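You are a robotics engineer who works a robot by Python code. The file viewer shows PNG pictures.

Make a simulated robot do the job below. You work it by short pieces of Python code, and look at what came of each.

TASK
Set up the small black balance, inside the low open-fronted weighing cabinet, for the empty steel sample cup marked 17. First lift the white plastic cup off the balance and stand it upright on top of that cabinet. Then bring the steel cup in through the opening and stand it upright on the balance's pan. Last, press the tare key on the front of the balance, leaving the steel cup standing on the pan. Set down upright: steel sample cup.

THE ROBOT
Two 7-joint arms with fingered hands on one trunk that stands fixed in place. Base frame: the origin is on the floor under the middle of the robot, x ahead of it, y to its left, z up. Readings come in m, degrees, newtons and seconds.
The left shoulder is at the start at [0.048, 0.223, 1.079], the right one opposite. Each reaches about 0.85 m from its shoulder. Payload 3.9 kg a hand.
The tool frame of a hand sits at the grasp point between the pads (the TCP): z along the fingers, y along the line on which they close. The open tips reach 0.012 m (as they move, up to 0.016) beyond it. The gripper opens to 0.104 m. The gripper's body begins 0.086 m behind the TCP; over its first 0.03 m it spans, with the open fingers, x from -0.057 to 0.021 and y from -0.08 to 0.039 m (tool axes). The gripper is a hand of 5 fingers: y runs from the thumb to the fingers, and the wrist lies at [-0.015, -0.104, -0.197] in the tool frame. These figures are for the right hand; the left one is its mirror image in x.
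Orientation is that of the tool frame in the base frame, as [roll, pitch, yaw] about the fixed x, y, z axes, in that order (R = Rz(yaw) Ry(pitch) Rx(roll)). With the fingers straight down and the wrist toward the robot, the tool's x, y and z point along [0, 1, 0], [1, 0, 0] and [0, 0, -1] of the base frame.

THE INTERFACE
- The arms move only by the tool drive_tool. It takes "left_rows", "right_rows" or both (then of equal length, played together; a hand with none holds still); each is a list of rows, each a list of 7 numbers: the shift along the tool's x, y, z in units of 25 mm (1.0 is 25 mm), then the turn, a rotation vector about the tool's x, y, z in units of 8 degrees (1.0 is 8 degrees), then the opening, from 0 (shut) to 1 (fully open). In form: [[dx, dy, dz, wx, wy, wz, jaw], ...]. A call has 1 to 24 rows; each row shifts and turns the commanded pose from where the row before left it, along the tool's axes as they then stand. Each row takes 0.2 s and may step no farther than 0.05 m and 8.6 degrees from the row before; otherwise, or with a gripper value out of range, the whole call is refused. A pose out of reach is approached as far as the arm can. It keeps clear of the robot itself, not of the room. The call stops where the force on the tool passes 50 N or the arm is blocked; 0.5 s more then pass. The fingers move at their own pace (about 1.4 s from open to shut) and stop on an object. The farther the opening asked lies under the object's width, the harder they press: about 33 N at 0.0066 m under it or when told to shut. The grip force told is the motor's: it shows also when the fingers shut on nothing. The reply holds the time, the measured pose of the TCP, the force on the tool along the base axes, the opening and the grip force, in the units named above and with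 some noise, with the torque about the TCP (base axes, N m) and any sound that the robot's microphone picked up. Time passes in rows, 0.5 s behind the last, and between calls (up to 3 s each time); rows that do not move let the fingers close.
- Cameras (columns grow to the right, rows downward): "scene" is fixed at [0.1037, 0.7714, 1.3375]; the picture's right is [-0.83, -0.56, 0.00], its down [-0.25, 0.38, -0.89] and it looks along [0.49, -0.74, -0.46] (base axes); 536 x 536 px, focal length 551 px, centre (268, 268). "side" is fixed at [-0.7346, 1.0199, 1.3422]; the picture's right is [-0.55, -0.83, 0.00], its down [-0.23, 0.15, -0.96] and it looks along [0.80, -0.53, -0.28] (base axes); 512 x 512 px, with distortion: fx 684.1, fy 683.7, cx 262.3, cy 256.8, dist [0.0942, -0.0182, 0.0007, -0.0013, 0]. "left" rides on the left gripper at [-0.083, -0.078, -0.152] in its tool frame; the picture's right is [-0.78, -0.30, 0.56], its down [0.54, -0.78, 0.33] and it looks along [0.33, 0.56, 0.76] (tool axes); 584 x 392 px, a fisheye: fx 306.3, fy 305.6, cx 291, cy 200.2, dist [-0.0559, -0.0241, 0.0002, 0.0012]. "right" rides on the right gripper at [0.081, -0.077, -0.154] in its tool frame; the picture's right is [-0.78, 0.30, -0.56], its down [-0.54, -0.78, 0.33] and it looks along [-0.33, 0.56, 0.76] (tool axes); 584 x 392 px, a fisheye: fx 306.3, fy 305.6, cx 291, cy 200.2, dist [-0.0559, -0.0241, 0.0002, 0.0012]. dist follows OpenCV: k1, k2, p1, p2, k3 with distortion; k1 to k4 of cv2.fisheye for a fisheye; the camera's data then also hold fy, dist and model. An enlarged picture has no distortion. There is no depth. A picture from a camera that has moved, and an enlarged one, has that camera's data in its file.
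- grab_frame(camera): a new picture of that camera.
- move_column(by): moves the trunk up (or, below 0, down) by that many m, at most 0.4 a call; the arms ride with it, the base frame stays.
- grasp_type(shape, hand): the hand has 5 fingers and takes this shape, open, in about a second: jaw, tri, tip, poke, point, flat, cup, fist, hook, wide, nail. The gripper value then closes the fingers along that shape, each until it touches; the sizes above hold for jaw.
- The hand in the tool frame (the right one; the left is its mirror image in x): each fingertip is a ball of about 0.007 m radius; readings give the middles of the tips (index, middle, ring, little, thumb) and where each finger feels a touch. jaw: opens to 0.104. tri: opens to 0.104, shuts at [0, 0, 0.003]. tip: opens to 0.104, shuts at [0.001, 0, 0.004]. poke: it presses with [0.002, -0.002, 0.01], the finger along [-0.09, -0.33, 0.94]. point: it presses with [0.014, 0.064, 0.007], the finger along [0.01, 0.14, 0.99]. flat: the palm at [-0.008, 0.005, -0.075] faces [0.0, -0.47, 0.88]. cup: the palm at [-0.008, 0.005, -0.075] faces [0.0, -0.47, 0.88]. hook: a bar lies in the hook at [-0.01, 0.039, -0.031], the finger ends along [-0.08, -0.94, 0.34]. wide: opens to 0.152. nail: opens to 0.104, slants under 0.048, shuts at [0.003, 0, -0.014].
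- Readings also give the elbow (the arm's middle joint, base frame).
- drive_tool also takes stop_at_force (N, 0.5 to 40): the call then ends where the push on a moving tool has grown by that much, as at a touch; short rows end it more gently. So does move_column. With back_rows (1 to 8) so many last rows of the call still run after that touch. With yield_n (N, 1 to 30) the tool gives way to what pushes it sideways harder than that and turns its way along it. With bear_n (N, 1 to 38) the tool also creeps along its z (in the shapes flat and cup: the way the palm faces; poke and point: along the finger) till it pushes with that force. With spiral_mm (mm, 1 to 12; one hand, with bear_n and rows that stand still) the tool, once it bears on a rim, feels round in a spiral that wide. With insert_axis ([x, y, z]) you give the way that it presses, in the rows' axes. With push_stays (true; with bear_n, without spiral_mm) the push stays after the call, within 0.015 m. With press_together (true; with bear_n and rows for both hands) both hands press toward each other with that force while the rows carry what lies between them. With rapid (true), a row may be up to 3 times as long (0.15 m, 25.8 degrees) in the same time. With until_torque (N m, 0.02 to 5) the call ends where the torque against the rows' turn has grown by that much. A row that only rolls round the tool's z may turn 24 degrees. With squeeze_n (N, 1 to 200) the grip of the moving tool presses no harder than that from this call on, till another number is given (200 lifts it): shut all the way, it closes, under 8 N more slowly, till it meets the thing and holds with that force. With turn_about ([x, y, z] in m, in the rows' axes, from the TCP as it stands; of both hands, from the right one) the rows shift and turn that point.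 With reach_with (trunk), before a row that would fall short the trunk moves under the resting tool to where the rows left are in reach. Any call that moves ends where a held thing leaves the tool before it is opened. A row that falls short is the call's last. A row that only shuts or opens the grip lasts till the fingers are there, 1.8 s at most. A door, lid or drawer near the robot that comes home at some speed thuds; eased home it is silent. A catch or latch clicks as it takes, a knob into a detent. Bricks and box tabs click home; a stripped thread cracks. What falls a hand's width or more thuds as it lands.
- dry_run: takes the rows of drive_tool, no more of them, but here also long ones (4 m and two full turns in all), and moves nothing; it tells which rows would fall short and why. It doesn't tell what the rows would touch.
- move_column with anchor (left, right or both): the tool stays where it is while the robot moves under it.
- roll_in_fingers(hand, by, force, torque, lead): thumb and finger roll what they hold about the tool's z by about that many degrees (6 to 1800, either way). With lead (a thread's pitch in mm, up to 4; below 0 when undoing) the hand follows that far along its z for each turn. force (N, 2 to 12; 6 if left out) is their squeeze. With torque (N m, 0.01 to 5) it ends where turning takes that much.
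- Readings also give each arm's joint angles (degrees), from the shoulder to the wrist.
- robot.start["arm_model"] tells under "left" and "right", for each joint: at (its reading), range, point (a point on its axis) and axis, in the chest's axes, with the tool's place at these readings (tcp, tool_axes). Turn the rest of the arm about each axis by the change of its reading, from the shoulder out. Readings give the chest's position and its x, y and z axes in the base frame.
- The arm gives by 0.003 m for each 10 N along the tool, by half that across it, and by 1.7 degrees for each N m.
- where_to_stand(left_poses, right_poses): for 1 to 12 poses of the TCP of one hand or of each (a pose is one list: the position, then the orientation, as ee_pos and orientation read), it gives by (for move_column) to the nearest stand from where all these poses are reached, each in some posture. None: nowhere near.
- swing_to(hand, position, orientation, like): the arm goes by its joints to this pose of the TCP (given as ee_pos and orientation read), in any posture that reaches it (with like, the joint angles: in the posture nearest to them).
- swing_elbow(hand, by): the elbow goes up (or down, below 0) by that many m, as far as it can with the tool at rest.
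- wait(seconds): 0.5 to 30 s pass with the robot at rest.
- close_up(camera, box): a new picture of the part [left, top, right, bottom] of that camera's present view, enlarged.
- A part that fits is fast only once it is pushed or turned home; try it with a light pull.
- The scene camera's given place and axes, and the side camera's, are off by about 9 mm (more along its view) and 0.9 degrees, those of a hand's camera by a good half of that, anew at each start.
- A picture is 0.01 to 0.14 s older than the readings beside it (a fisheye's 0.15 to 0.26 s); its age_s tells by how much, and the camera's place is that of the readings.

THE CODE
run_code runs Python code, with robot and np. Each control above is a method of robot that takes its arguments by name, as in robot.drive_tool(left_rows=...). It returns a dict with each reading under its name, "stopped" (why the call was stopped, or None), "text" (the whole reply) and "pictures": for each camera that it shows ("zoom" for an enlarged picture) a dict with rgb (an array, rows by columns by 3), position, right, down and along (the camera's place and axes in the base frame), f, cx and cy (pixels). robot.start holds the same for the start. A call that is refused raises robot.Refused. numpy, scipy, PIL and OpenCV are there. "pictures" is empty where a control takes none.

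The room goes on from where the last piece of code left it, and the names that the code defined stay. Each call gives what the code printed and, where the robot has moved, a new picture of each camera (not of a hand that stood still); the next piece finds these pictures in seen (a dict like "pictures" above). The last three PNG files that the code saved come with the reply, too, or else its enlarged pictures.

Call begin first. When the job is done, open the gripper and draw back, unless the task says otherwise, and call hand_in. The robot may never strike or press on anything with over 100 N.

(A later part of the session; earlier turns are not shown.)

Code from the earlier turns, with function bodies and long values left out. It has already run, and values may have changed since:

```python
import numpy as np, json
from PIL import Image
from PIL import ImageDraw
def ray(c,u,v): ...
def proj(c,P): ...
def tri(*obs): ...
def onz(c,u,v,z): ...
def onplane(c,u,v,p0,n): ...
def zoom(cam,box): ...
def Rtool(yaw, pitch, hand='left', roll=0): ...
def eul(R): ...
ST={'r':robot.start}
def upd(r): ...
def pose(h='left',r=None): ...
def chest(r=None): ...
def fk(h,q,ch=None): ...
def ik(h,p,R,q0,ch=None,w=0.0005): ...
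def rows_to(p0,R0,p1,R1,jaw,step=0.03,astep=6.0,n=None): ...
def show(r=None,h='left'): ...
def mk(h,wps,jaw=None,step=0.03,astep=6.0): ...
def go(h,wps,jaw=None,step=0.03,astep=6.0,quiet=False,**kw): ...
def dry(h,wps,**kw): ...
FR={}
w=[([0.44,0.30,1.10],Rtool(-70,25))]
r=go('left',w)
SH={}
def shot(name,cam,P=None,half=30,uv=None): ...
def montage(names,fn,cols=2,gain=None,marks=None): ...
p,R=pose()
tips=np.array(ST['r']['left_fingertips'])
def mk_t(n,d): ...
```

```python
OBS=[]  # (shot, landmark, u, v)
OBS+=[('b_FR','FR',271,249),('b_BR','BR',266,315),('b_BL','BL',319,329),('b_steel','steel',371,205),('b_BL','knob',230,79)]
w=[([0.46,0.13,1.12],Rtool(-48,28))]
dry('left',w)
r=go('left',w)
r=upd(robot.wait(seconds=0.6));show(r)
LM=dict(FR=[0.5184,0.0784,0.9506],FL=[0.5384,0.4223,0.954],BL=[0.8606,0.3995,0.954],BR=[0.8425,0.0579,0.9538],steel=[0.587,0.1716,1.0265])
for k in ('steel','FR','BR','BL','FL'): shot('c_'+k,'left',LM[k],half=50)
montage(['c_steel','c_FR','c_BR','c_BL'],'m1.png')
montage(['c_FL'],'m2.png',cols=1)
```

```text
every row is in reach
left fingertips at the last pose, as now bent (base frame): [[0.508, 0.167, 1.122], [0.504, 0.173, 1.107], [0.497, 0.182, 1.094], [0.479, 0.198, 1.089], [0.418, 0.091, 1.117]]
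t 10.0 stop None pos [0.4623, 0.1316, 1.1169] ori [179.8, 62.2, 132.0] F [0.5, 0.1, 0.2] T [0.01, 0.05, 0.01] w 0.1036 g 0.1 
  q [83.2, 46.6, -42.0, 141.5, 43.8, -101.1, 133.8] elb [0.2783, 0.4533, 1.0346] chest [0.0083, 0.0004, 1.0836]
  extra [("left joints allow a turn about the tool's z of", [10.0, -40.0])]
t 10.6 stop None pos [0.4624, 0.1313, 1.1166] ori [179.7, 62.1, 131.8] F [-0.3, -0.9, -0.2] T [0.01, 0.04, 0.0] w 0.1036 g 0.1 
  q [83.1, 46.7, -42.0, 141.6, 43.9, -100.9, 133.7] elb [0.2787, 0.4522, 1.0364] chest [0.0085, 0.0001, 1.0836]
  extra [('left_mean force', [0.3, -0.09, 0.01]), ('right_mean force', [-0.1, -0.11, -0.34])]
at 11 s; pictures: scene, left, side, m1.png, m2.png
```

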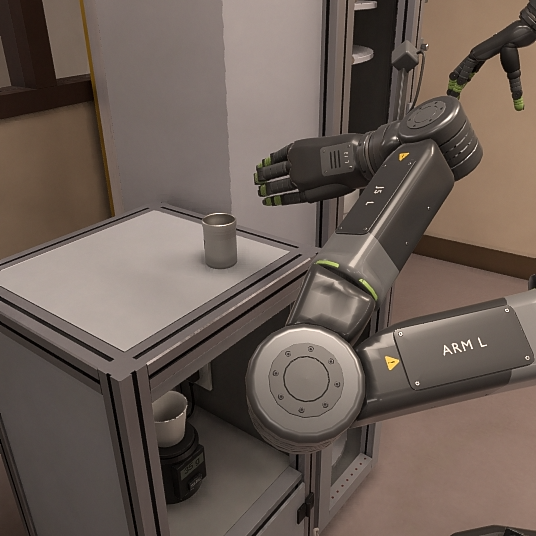

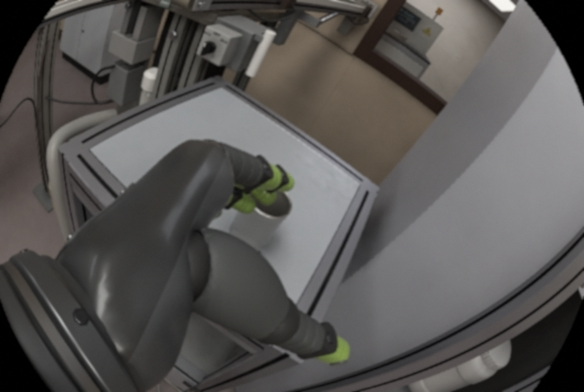

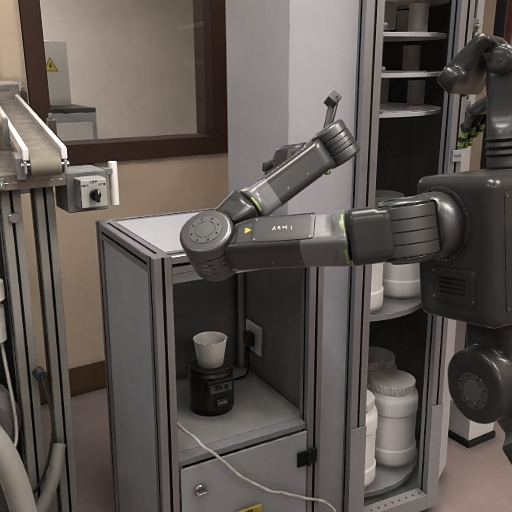

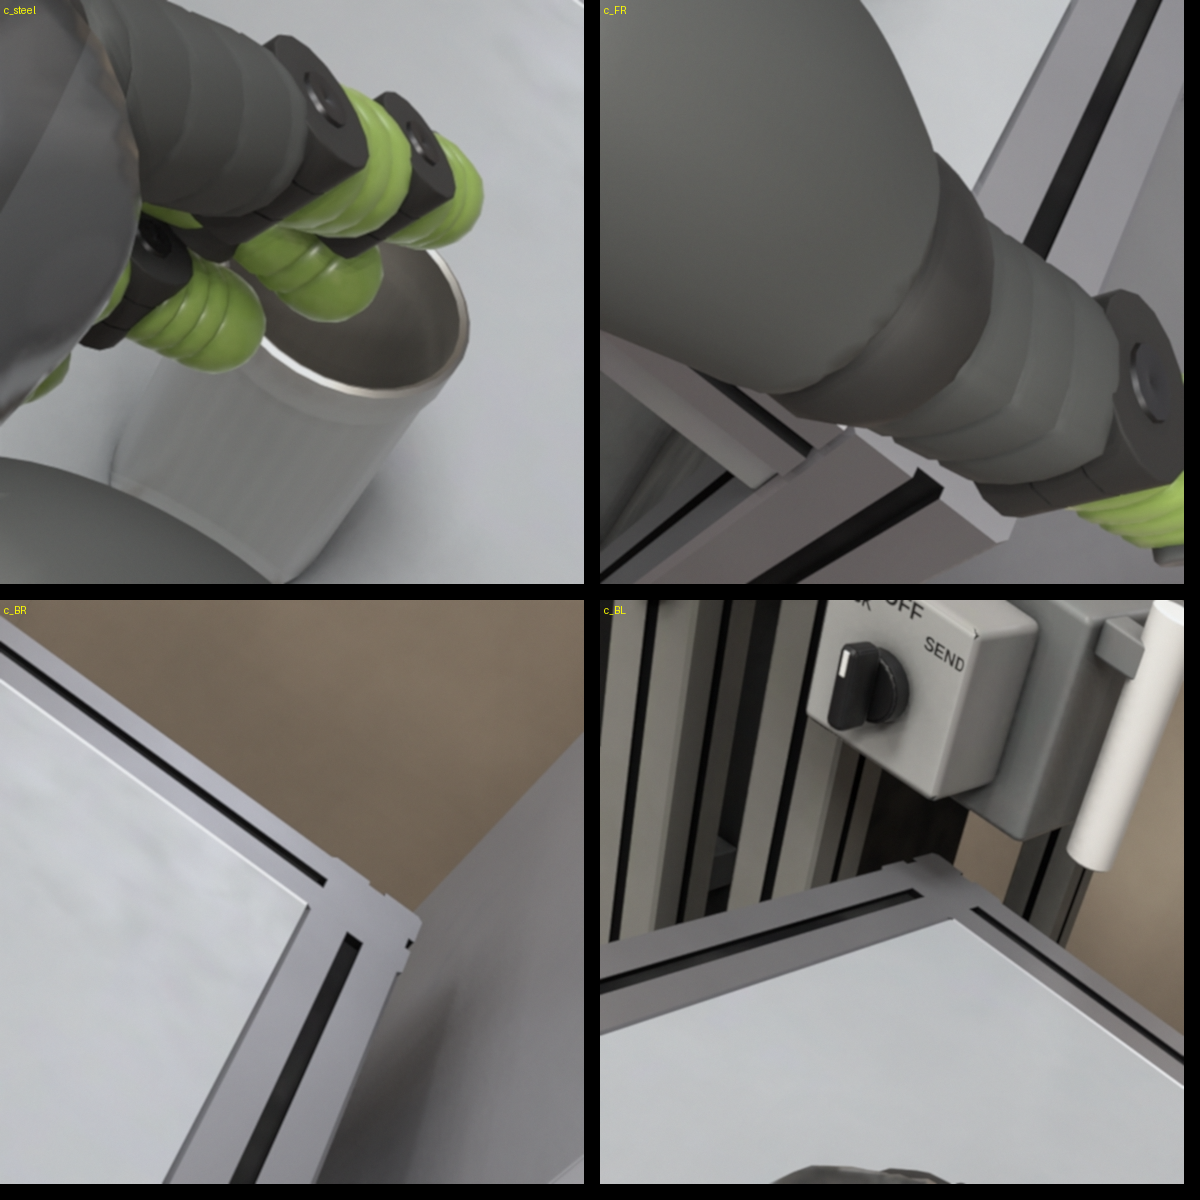

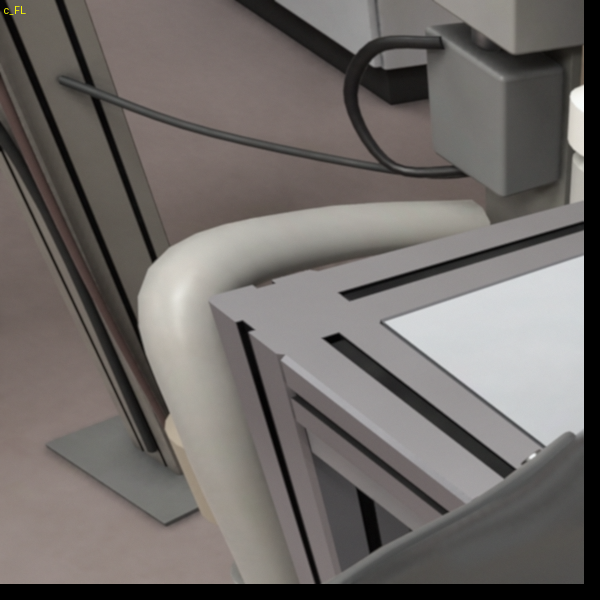

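```python
OBS+=[('c_BR','BR',307,305),('c_BL','BL',354,318),('c_FL','FL',384,322),('c_BL','knob',245,62)]
w=[([0.37,0.33,1.10],Rtool(-65,25))]
dry('left',w)
r=go('left',w)
r=upd(robot.wait(seconds=0.6))
for k in ('steel','FR','BR','BL'): shot('d_'+k,'left',LM[k],half=50)
montage(['d_steel','d_FR','d_BR','d_BL'],'m1.png')
dry('left',[([0.37,0.31,0.70],Rtool(-65,25))])
```

```text
left hand would fall short: row 2, 3, 4 (row 2: joint 4 at its end (1 is at the shoulder); short by 0.019 m and 1.0 degrees; another posture of the arm reaches the last pose; with reach_with the robot looks for a place from which the rows are in reach)
left fingertips at the last pose, as now bent (base frame): [[0.424, 0.35, 1.105], [0.422, 0.357, 1.089], [0.419, 0.367, 1.076], [0.406, 0.387, 1.07], [0.317, 0.304, 1.1]]
t 12.2 stop None pos [0.4478, 0.1651, 1.1157] ori [179.7, 62.3, 128.8] F [0.3, -0.1, 0.0] T [0.03, 0.01, 0.0] w 0.1036 g 0.1 
  q [79.2, 58.3, -34.7, 143.7, 52.8, -90.9, 129.9] elb [0.2253, 0.4969, 1.0334] chest [0.008, -0.0004, 1.0807]
  extra [('left hand out of reach, approached as far as the arm can', 'row 2 (row 2: joint 4 at its end (1 is at the shoulder); short by 0.02 m and 1.0 degrees)'), ("left joints allow a turn about the tool's z of", [0.0, -50.0])]
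left hand would fall short: row 1, 2, 3, 4, 5, 6, 7, 8, 9, 10, 11, 12, 13, 14, 15 (row 1: joint 4 at its end (1 is at the shoulder); short by 0.027 m and 1.0 degrees; another posture of the arm reaches the last pose; with reach_with the robot looks for a place from which the rows are in reach)
left fingertips at the last pose, as now bent (base frame): [[0.425, 0.327, 0.704], [0.424, 0.333, 0.688], [0.42, 0.343, 0.674], [0.407, 0.363, 0.669], [0.318, 0.281, 0.699]]
at 13 s; pictures: scene, left, side, m1.png
```

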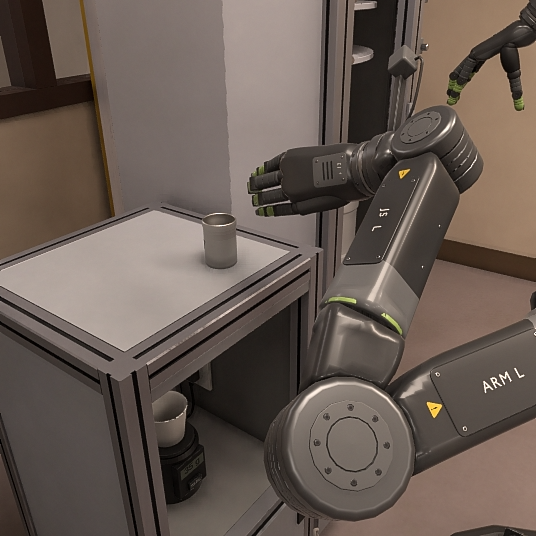

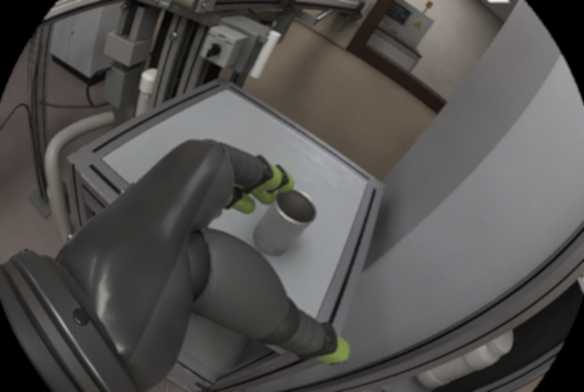

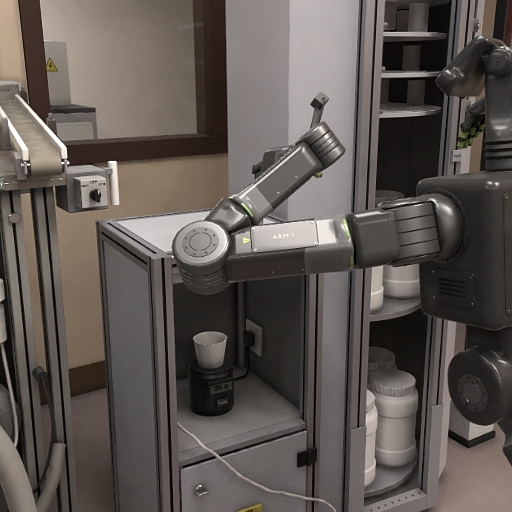

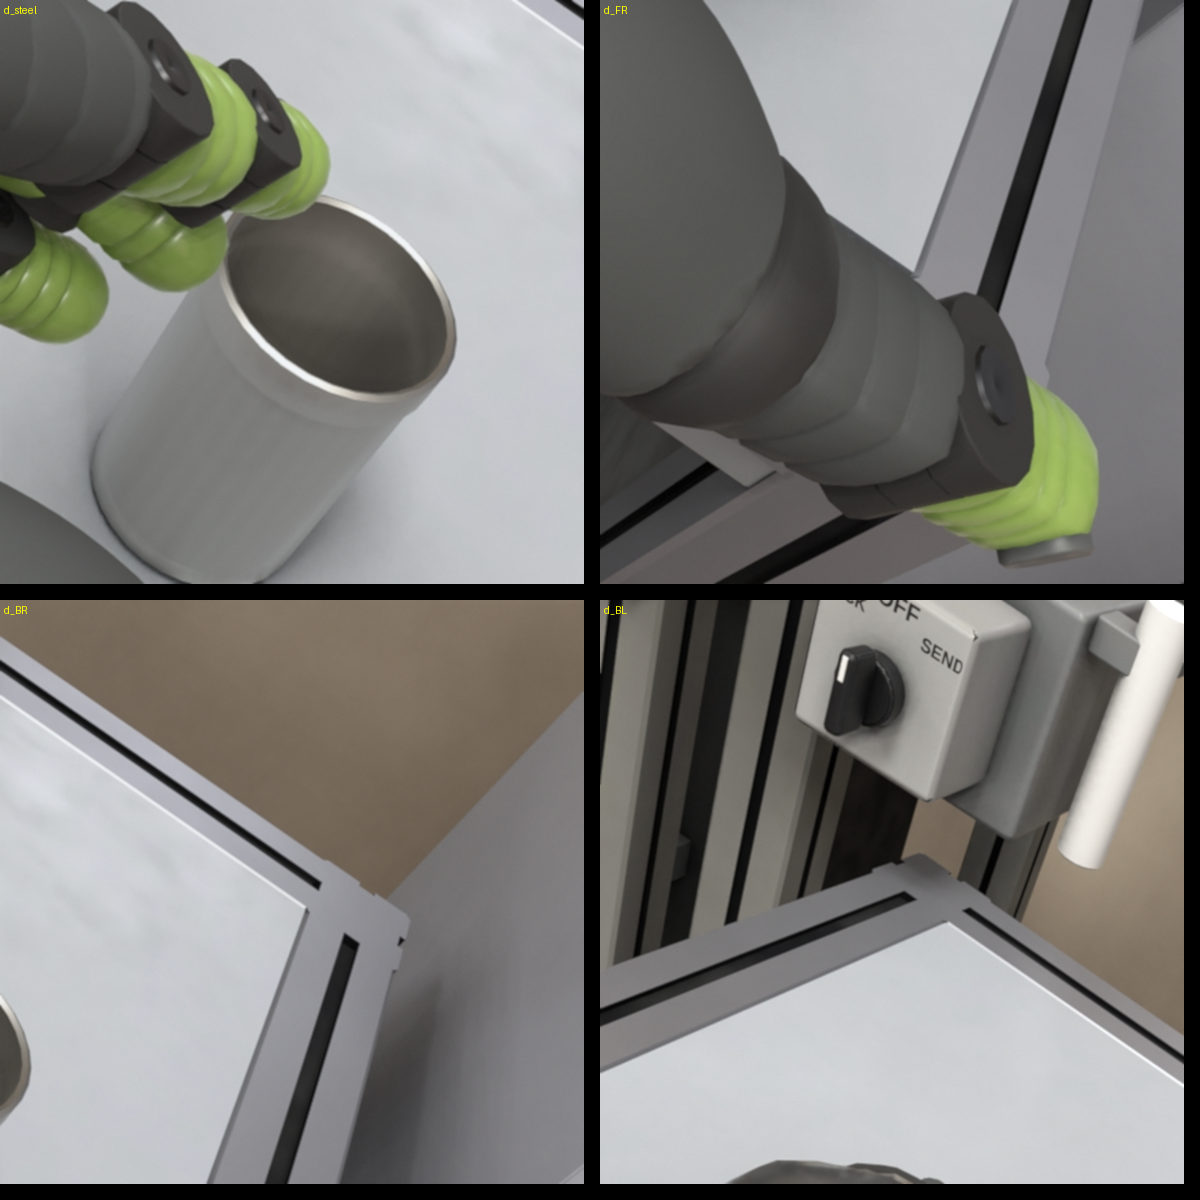

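```python
OBS+=[('d_BR','BR',306,308),('d_BL','BL',348,321),('d_BL','knob',243,68),('d_steel','steel',339,298)]
def sgo(h,wps,jaw=None,step=0.03,astep=6.0,**kw):
    rows=mk(h,wps,jaw,step,astep)
    if len(rows)<=24:
        t=robot.dry_run(**{h+'_rows':rows})['text']
    else:
        t=robot.dry_run(**{h+'_rows':mk(h,wps,jaw,0.08,15)})['text']
    if not t.startswith('every row'):
        print('NOT MOVED:',t);raise RuntimeError('reach')
    return go(h,wps,jaw,step,astep,**kw)
r=sgo('left',[([0.46,0.28,1.11],Rtool(-62,25)),([0.38,0.36,1.10],Rtool(-68,25))])
r=upd(robot.wait(seconds=0.6))
for k in ('steel','FR','BR','BL'): shot('e_'+k,'left',LM[k],half=50)
montage(['e_steel','e_FR','e_BR','e_BL'],'m1.png')
dry('left',[([0.37,0.35,0.90],None),([0.38,0.30,0.70],Rtool(-55,25))])
```

```text
t 15.5 stop None pos [0.381, 0.3616, 1.0976] ori [-179.9, 65.5, 112.2] F [0.1, 0.4, 0.5] T [0.01, 0.03, 0.0] w 0.1036 g 0.1 
  q [85.5, 117.3, -64.2, 124.4, 136.4, -34.1, 39.7] elb [-0.0805, 0.5231, 1.1167] chest [0.008, 0.0015, 1.0825]
  extra [("left joints allow a turn about the tool's z of", [80.0, -150.0])]
left hand would fall short: row 11, 12, 13, 14 (row 11: joint 3, 5 at its end (1 is at the shoulder); short by 0.031 m and 2.0 degrees; another posture of the arm reaches the last pose; with reach_with the robot looks for a place from which the rows are in reach)
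left fingertips at the last pose, as now bent (base frame): [[0.428, 0.328, 0.706], [0.425, 0.334, 0.69], [0.42, 0.343, 0.677], [0.404, 0.361, 0.671], [0.33, 0.264, 0.701]]
at 16 s; pictures: scene, left, side, m1.png
```

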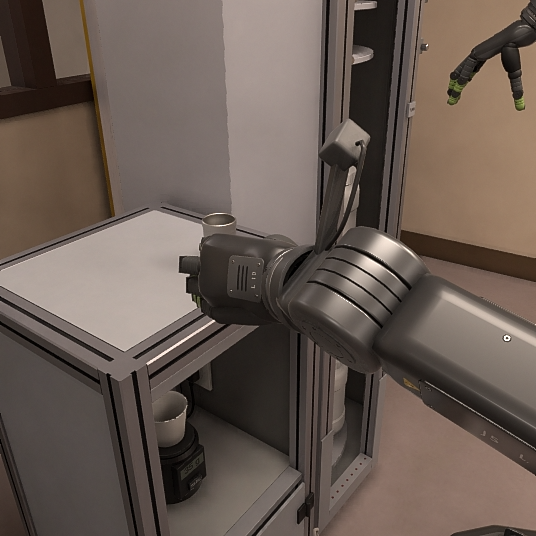

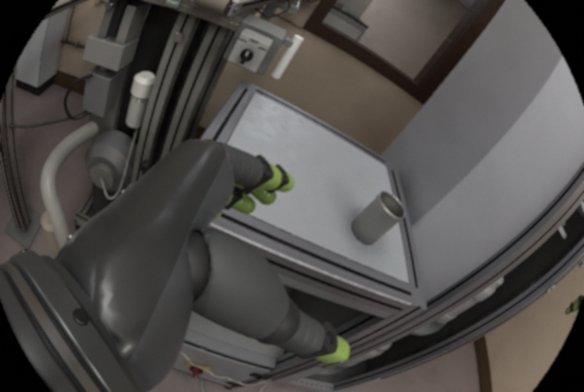

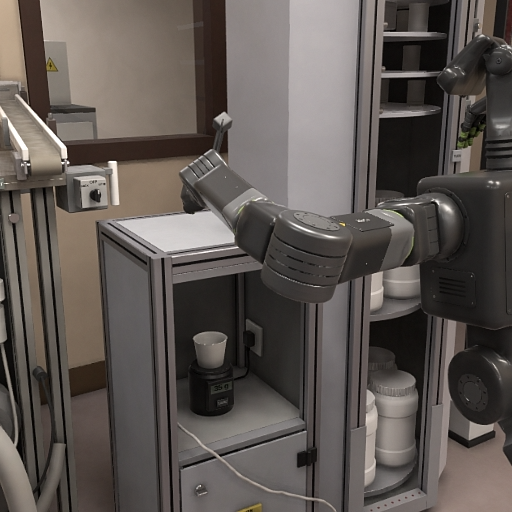

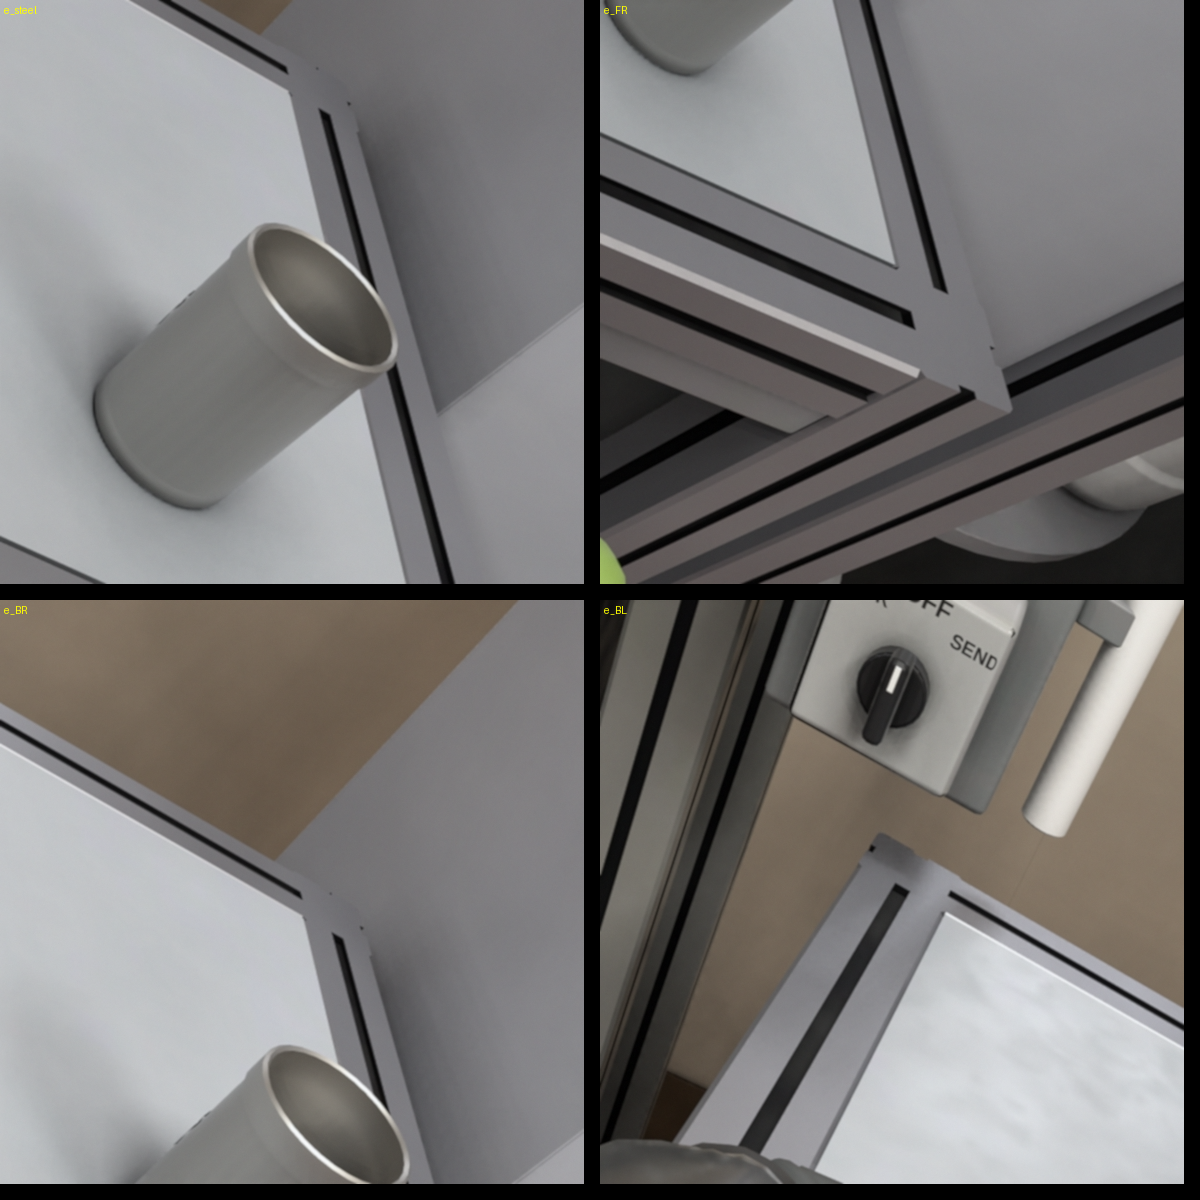

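```python
OBS+=[('e_BR','BR',303,315),('e_BL','BL',345,312),('e_BL','knob',294,79),('e_steel','steel',322,298),('e_FR','FR',297,267)]
r=upd(robot.swing_elbow(hand='left',by=-0.2));show(r)
dry('left',[([0.37,0.35,0.90],None),([0.38,0.30,0.70],Rtool(-55,25))])
dry('left',[([0.37,0.36,0.90],Rtool(-50,25)),([0.38,0.30,0.70],Rtool(-35,25))])
```

```text
t 18.7 stop None pos [0.3823, 0.361, 1.0994] ori [179.7, 65.4, 111.9] F [-0.7, 0.3, -0.3] T [0.01, 0.0, -0.01] w 0.1036 g 0.0 
  q [168.1, 117.7, -116.9, 124.3, 102.8, -68.2, 63.8] elb [0.0122, 0.5202, 0.947] chest [0.0081, -0.0006, 1.0819]
  extra [('left hand out of reach, approached as far as the arm can', 'row 1')]
left hand would fall short: row 10, 11, 12, 13, 14 (row 10: joint 2, 3 at its end (1 is at the shoulder); short by 0.003 m and 0.0 degrees; another posture of the arm reaches the last pose; with reach_with the robot looks for a place from which the rows are in reach)
left fingertips at the last pose, as now bent (base frame): [[0.427, 0.327, 0.704], [0.424, 0.333, 0.688], [0.418, 0.342, 0.674], [0.402, 0.36, 0.669], [0.328, 0.263, 0.699]]
every row is in reach
left fingertips at the last pose, as now bent (base frame): [[0.414, 0.343, 0.704], [0.409, 0.347, 0.689], [0.401, 0.354, 0.675], [0.38, 0.365, 0.669], [0.343, 0.249, 0.7]]
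at 19 s; pictures: scene, side
```

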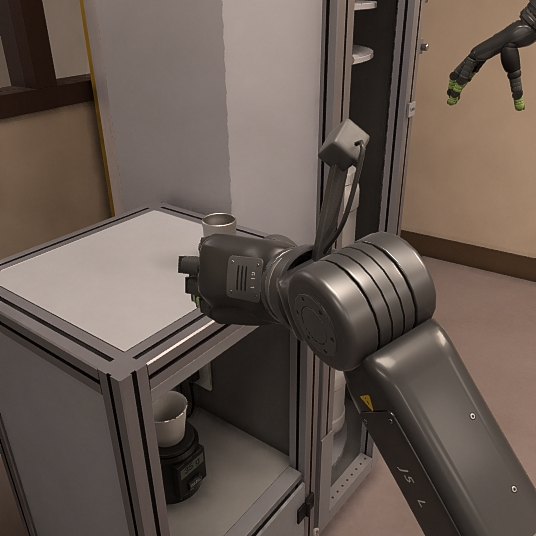

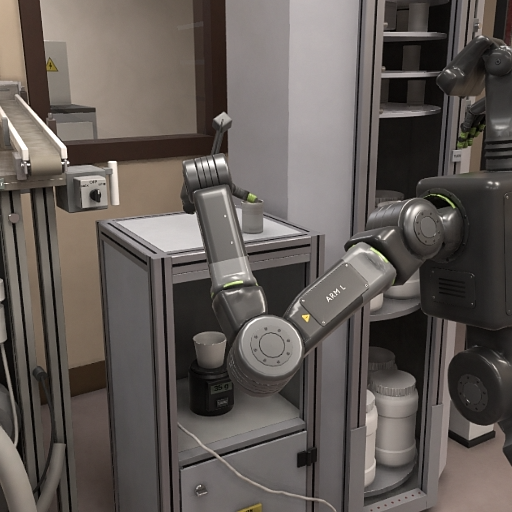

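```python
def simswing(p,R,like):
    q0=np.array(ST['r']['left_joint angles'])
    q,e=ik('left',np.array(p),R,like);print(q.round(0),round(e,4))
    for s in np.linspace(0,1,7):
        a,b,pts=fk('left',q0+(q-q0)*s);print(' ',a.round(3),pts[3].round(3),pts[5].round(3))
    return q
q=simswing([0.36,0.38,1.08],Rtool(-60,25),[-12,55,60,124,100,-68,64])
def elbows(p,R,ch=None):
    out=[]
    for q0 in ([-20,60,50,110,90,-60,60],[0,30,20,100,40,-50,70],[20,10,0,90,0,-30,90],[20,40,-30,90,30,-30,120],[20,40,-30,90,-50,40,-170],[20,40,-30,90,130,40,-10]):
        q,e=ik('left',np.array(p),R,q0,ch)
        if e<0.01: out.append((q.round(0).tolist(),fk('left',q,ch)[2][3].round(2).tolist()))
    return out
for p,y,pt in [([0.37,0.36,0.9],-50,25),([0.40,0.30,0.70],-35,25),([0.55,0.28,0.67],-25,25),([0.673,0.245,0.65],-25,25),([0.673,0.245,0.65],-35,25)]:
    print(p,y,pt)
    for o in elbows(p,Rtool(y,pt)): print('   ',o)
```

```text
[-13.  54.  69. 129.  96. -73.  67.] 0.0
  [0.38  0.358 1.1  ] [0.01  0.519 0.946] [0.214 0.491 1.169]
  [0.371 0.37  1.126] [-0.013  0.54   1.029] [0.199 0.465 1.232]
  [0.384 0.321 1.144] [0.024 0.548 1.086] [0.222 0.411 1.27 ]
  [0.394 0.261 1.145] [0.083 0.547 1.084] [0.248 0.374 1.271]
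  [0.395 0.239 1.138] [0.114 0.538 1.029] [0.26  0.382 1.244]
  [0.392 0.282 1.119] [0.084 0.523 0.954] [0.243 0.431 1.195]
  [0.36 0.38 1.08] [-0.008  0.498  0.91 ] [0.177 0.488 1.15 ]
[0.37, 0.36, 0.9] -50 25
    ([-29.0, 31.0, 47.0, 137.0, 71.0, -47.0, 57.0], [-0.11, 0.4, 0.85])
    ([-22.0, 25.0, 48.0, 137.0, 70.0, -56.0, 54.0], [-0.08, 0.37, 0.82])
    ([-22.0, 25.0, 48.0, 137.0, 70.0, -56.0, 53.0], [-0.08, 0.37, 0.82])
    ([-35.0, 35.0, 47.0, 137.0, 70.0, -40.0, 61.0], [-0.12, 0.42, 0.88])
    ([-20.0, 23.0, 49.0, 137.0, -110.0, 59.0, -128.0], [-0.08, 0.36, 0.81])
[0.4, 0.3, 0.7] -35 25
    ([-21.0, -2.0, 21.0, 119.0, 42.0, -26.0, 38.0], [-0.1, 0.22, 0.78])
    ([-24.0, 7.0, 15.0, 119.0, 27.0, -20.0, 60.0], [-0.11, 0.27, 0.79])
    ([-26.0, 16.0, 9.0, 119.0, 3.0, -17.0, 90.0], [-0.11, 0.31, 0.81])
    ([-27.0, 19.0, 7.0, 119.0, -6.0, -17.0, 102.0], [-0.11, 0.33, 0.81])
    ([3.0, 69.0, -55.0, 119.0, -53.0, -57.0, -169.0], [0.05, 0.52, 0.95])
    ([-15.0, 62.0, -32.0, 119.0, 126.0, 47.0, 3.0], [-0.0, 0.5, 0.92])
[0.55, 0.28, 0.67] -25 25
    ([9.0, -19.0, 28.0, 97.0, 18.0, -23.0, 36.0], [0.07, 0.12, 0.77])
    ([5.0, -11.0, 19.0, 97.0, 4.0, -21.0, 60.0], [0.05, 0.16, 0.75])
    ([3.0, -2.0, 9.0, 97.0, -14.0, -22.0, 89.0], [0.04, 0.21, 0.75])
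    ([2.0, 13.0, -5.0, 97.0, -32.0, -29.0, 123.0], [0.04, 0.29, 0.76])
    ([48.0, 52.0, -89.0, 97.0, -31.0, -65.0, -169.0], [0.19, 0.46, 0.91])
    ([13.0, 39.0, -37.0, 97.0, 141.0, 47.0, -18.0], [0.09, 0.42, 0.82])
[0.673, 0.245, 0.65] -25 25
    ([32.0, -20.0, 37.0, 67.0, 16.0, -12.0, 25.0], [0.19, 0.12, 0.8])
    ([29.0, -16.0, 29.0, 67.0, -3.0, -11.0, 52.0], [0.18, 0.14, 0.79])
    ([26.0, -10.0, 17.0, 67.0, -26.0, -13.0, 87.0], [0.17, 0.17, 0.78])
    ([28.0, 16.0, -26.0, 67.0, -44.0, -32.0, 150.0], [0.18, 0.31, 0.79])
    ([57.0, 33.0, -90.0, 67.0, -26.0, -52.0, -169.0], [0.26, 0.38, 0.89])
    ([32.0, 22.0, -39.0, 67.0, 139.0, 37.0, -20.0], [0.19, 0.33, 0.8])
[0.673, 0.245, 0.65] -35 25
    ([27.0, -7.0, 21.0, 66.0, 27.0, -17.0, 32.0], [0.17, 0.19, 0.78])
    ([26.0, -1.0, 10.0, 66.0, 13.0, -14.0, 56.0], [0.17, 0.22, 0.77])
    ([25.0, 6.0, -1.0, 66.0, -6.0, -14.0, 87.0], [0.16, 0.25, 0.77])
    ([25.0, 11.0, -9.0, 66.0, -19.0, -15.0, 109.0], [0.16, 0.28, 0.78])
    ([53.0, 36.0, -83.0, 66.0, -35.0, -38.0, -169.0], [0.25, 0.4, 0.89])
    ([34.0, 28.0, -43.0, 66.0, 141.0, 26.0, -19.0], [0.19, 0.36, 0.82])
at 19 s; pictures: none, as the robot has not moved
```

```python
r=upd(robot.swing_to(hand='left',position=[0.36,0.38,1.08],orientation=[float(x) for x in eul(Rtool(-60,25))],like=[-13,54,69,129,96,-73,67]))
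show(r)
dry('left',[([0.37,0.38,0.90],Rtool(-55,25)),([0.38,0.30,0.70],Rtool(-50,22))])
```

```text
t 26.2 stop None pos [0.3579, 0.381, 1.0799] ori [-180.0, 65.0, 120.0] F [-0.5, -0.3, 0.2] T [0.01, -0.01, -0.02] w 0.1036 g 0.0 
  q [-45.9, 58.5, 85.5, 129.9, 105.0, -53.4, 63.6] elb [-0.0747, 0.5131, 0.9837] chest [0.0072, -0.0002, 1.0836]
every row is in reach
left fingertips at the last pose, as now bent (base frame): [[0.43, 0.332, 0.704], [0.427, 0.337, 0.688], [0.421, 0.346, 0.674], [0.404, 0.362, 0.667], [0.338, 0.26, 0.699]]
at 26 s; pictures: scene, left, side
```

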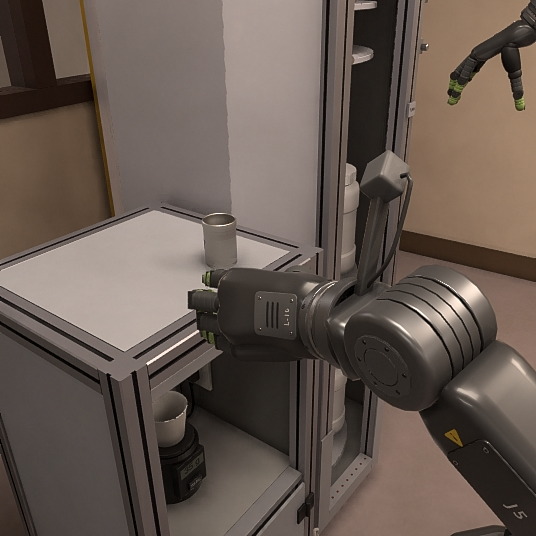

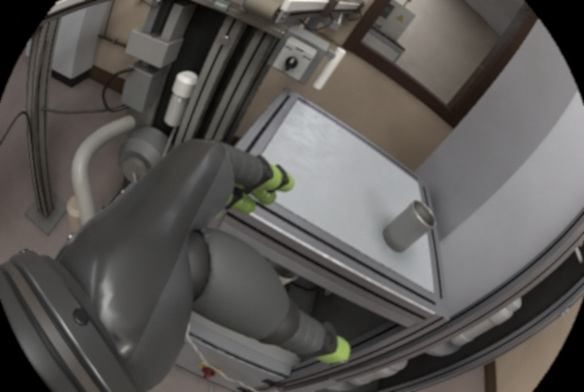

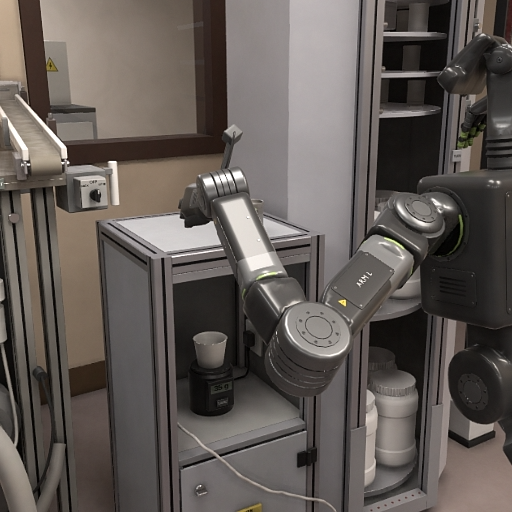

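```python
r=sgo('left',[([0.37,0.38,0.90],Rtool(-55,25)),([0.38,0.30,0.70],Rtool(-50,22))])
r=upd(robot.wait(seconds=0.6))
shot('f_cup','left',[0.673,0.245,0.64],half=50)
shot('f_tare','left',[0.62,0.243,0.53],half=50)
shot('f_sock','left',[0.76,0.07,0.6],half=50)
montage(['f_cup','f_tare','f_sock'],'m1.png',gain=0.7)
```

```text
t 29.9 stop None pos [0.3826, 0.2984, 0.6998] ori [179.4, 68.1, 129.4] F [-0.9, 0.1, 0.0] T [-0.01, 0.0, -0.02] w 0.1036 g 0.1 
  q [-30.8, 34.3, 5.9, 114.0, 70.2, -3.0, 36.9] elb [-0.1012, 0.4089, 0.8536] chest [0.0071, -0.0017, 1.0828]
  extra [("left joints allow a turn about the tool's z of", [0.0, 0.0])]
at 30 s; pictures: scene, left, side, m1.png
```

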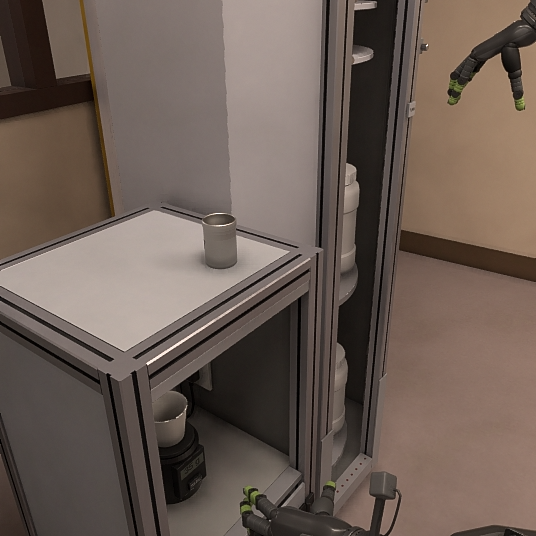

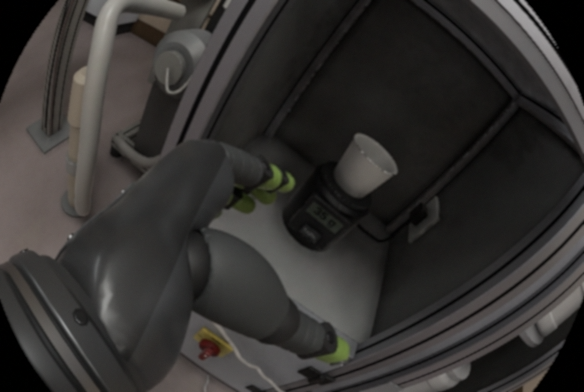

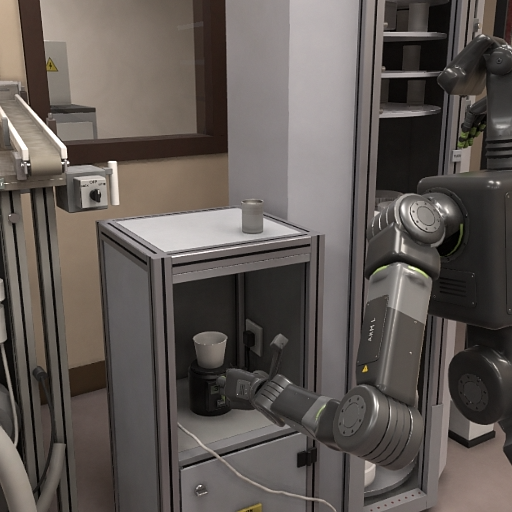

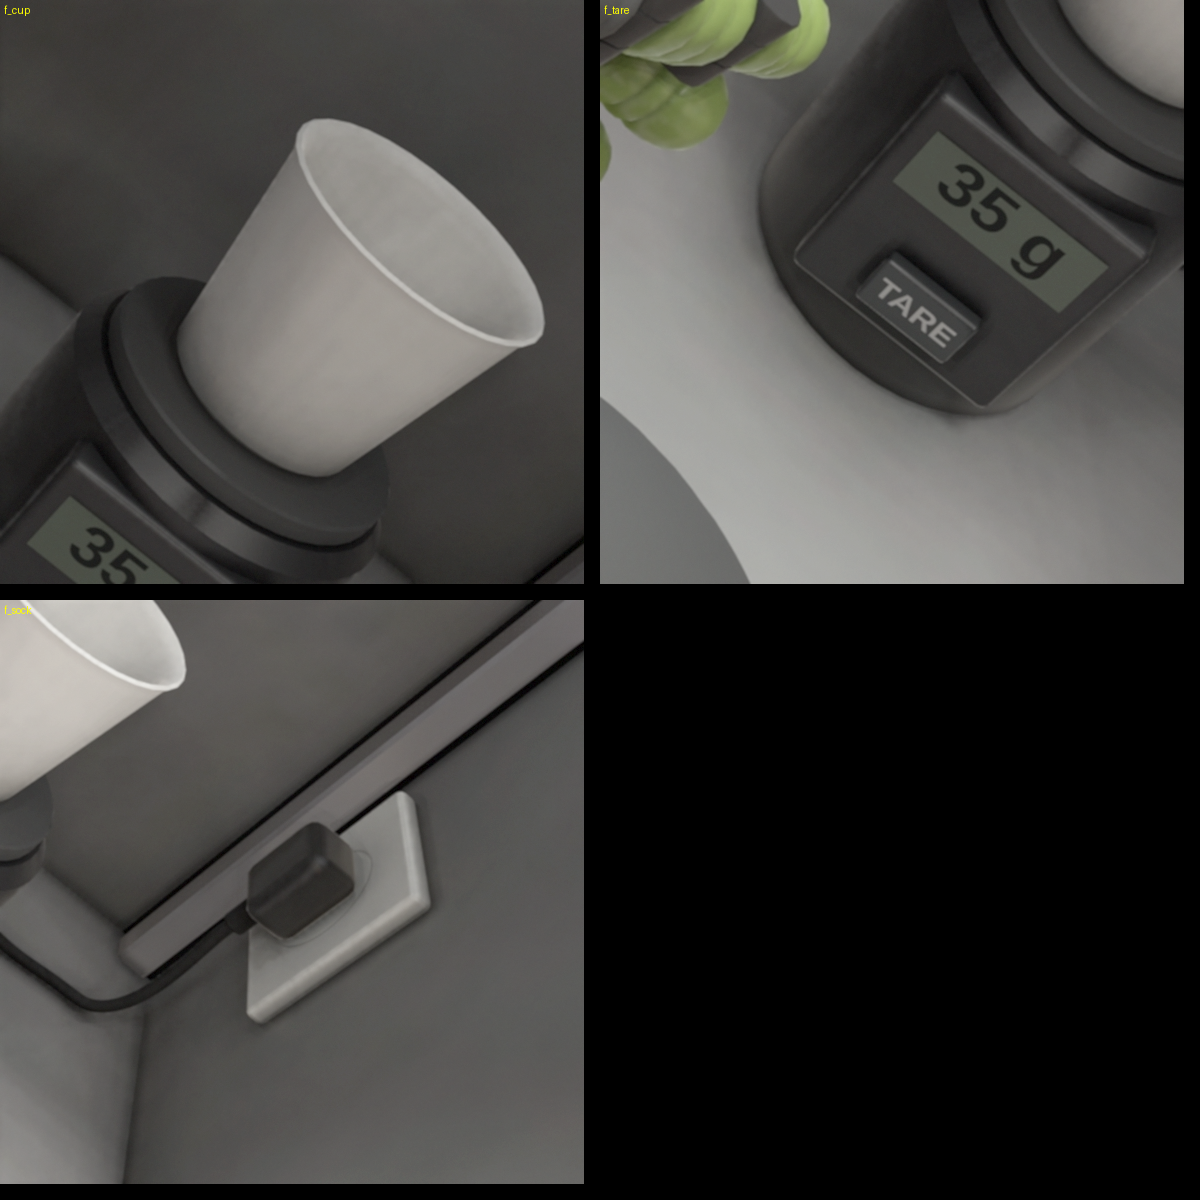

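```python
OBS+=[('f_tare','dTL',339,131),('f_tare','dTR',508,267),('f_tare','dBR',461,313),('f_tare','dBL',293,181),('f_tare','tare',316,313),('f_cup','white',420,232)]
for k in ('FR','FL','BR','BL'): shot('sc_'+k,'scene',LM[k],half=45); shot('sd_'+k,'side',LM[k],half=43)
montage(['sc_FR','sc_FL','sc_BR','sc_BL'],'m1.png')
montage(['sd_FR','sd_FL','sd_BR','sd_BL'],'m2.png')
p,R=pose()
shot('sc_tips1','scene',p+R@np.array([0,0.06,0]),half=45);shot('sc_thumb1','scene',p+R@np.array([0,-0.06,0]),half=45)
shot('sc_disp','scene',[0.62,0.243,0.53],half=45);shot('sd_knob','side',uv=(95,195),half=43)
montage(['sc_tips1','sc_thumb1','sc_disp','sd_knob'],'m3.png',gain=0.7)
```

```text
at 30 s; pictures: m1.png, m2.png, m3.png
```

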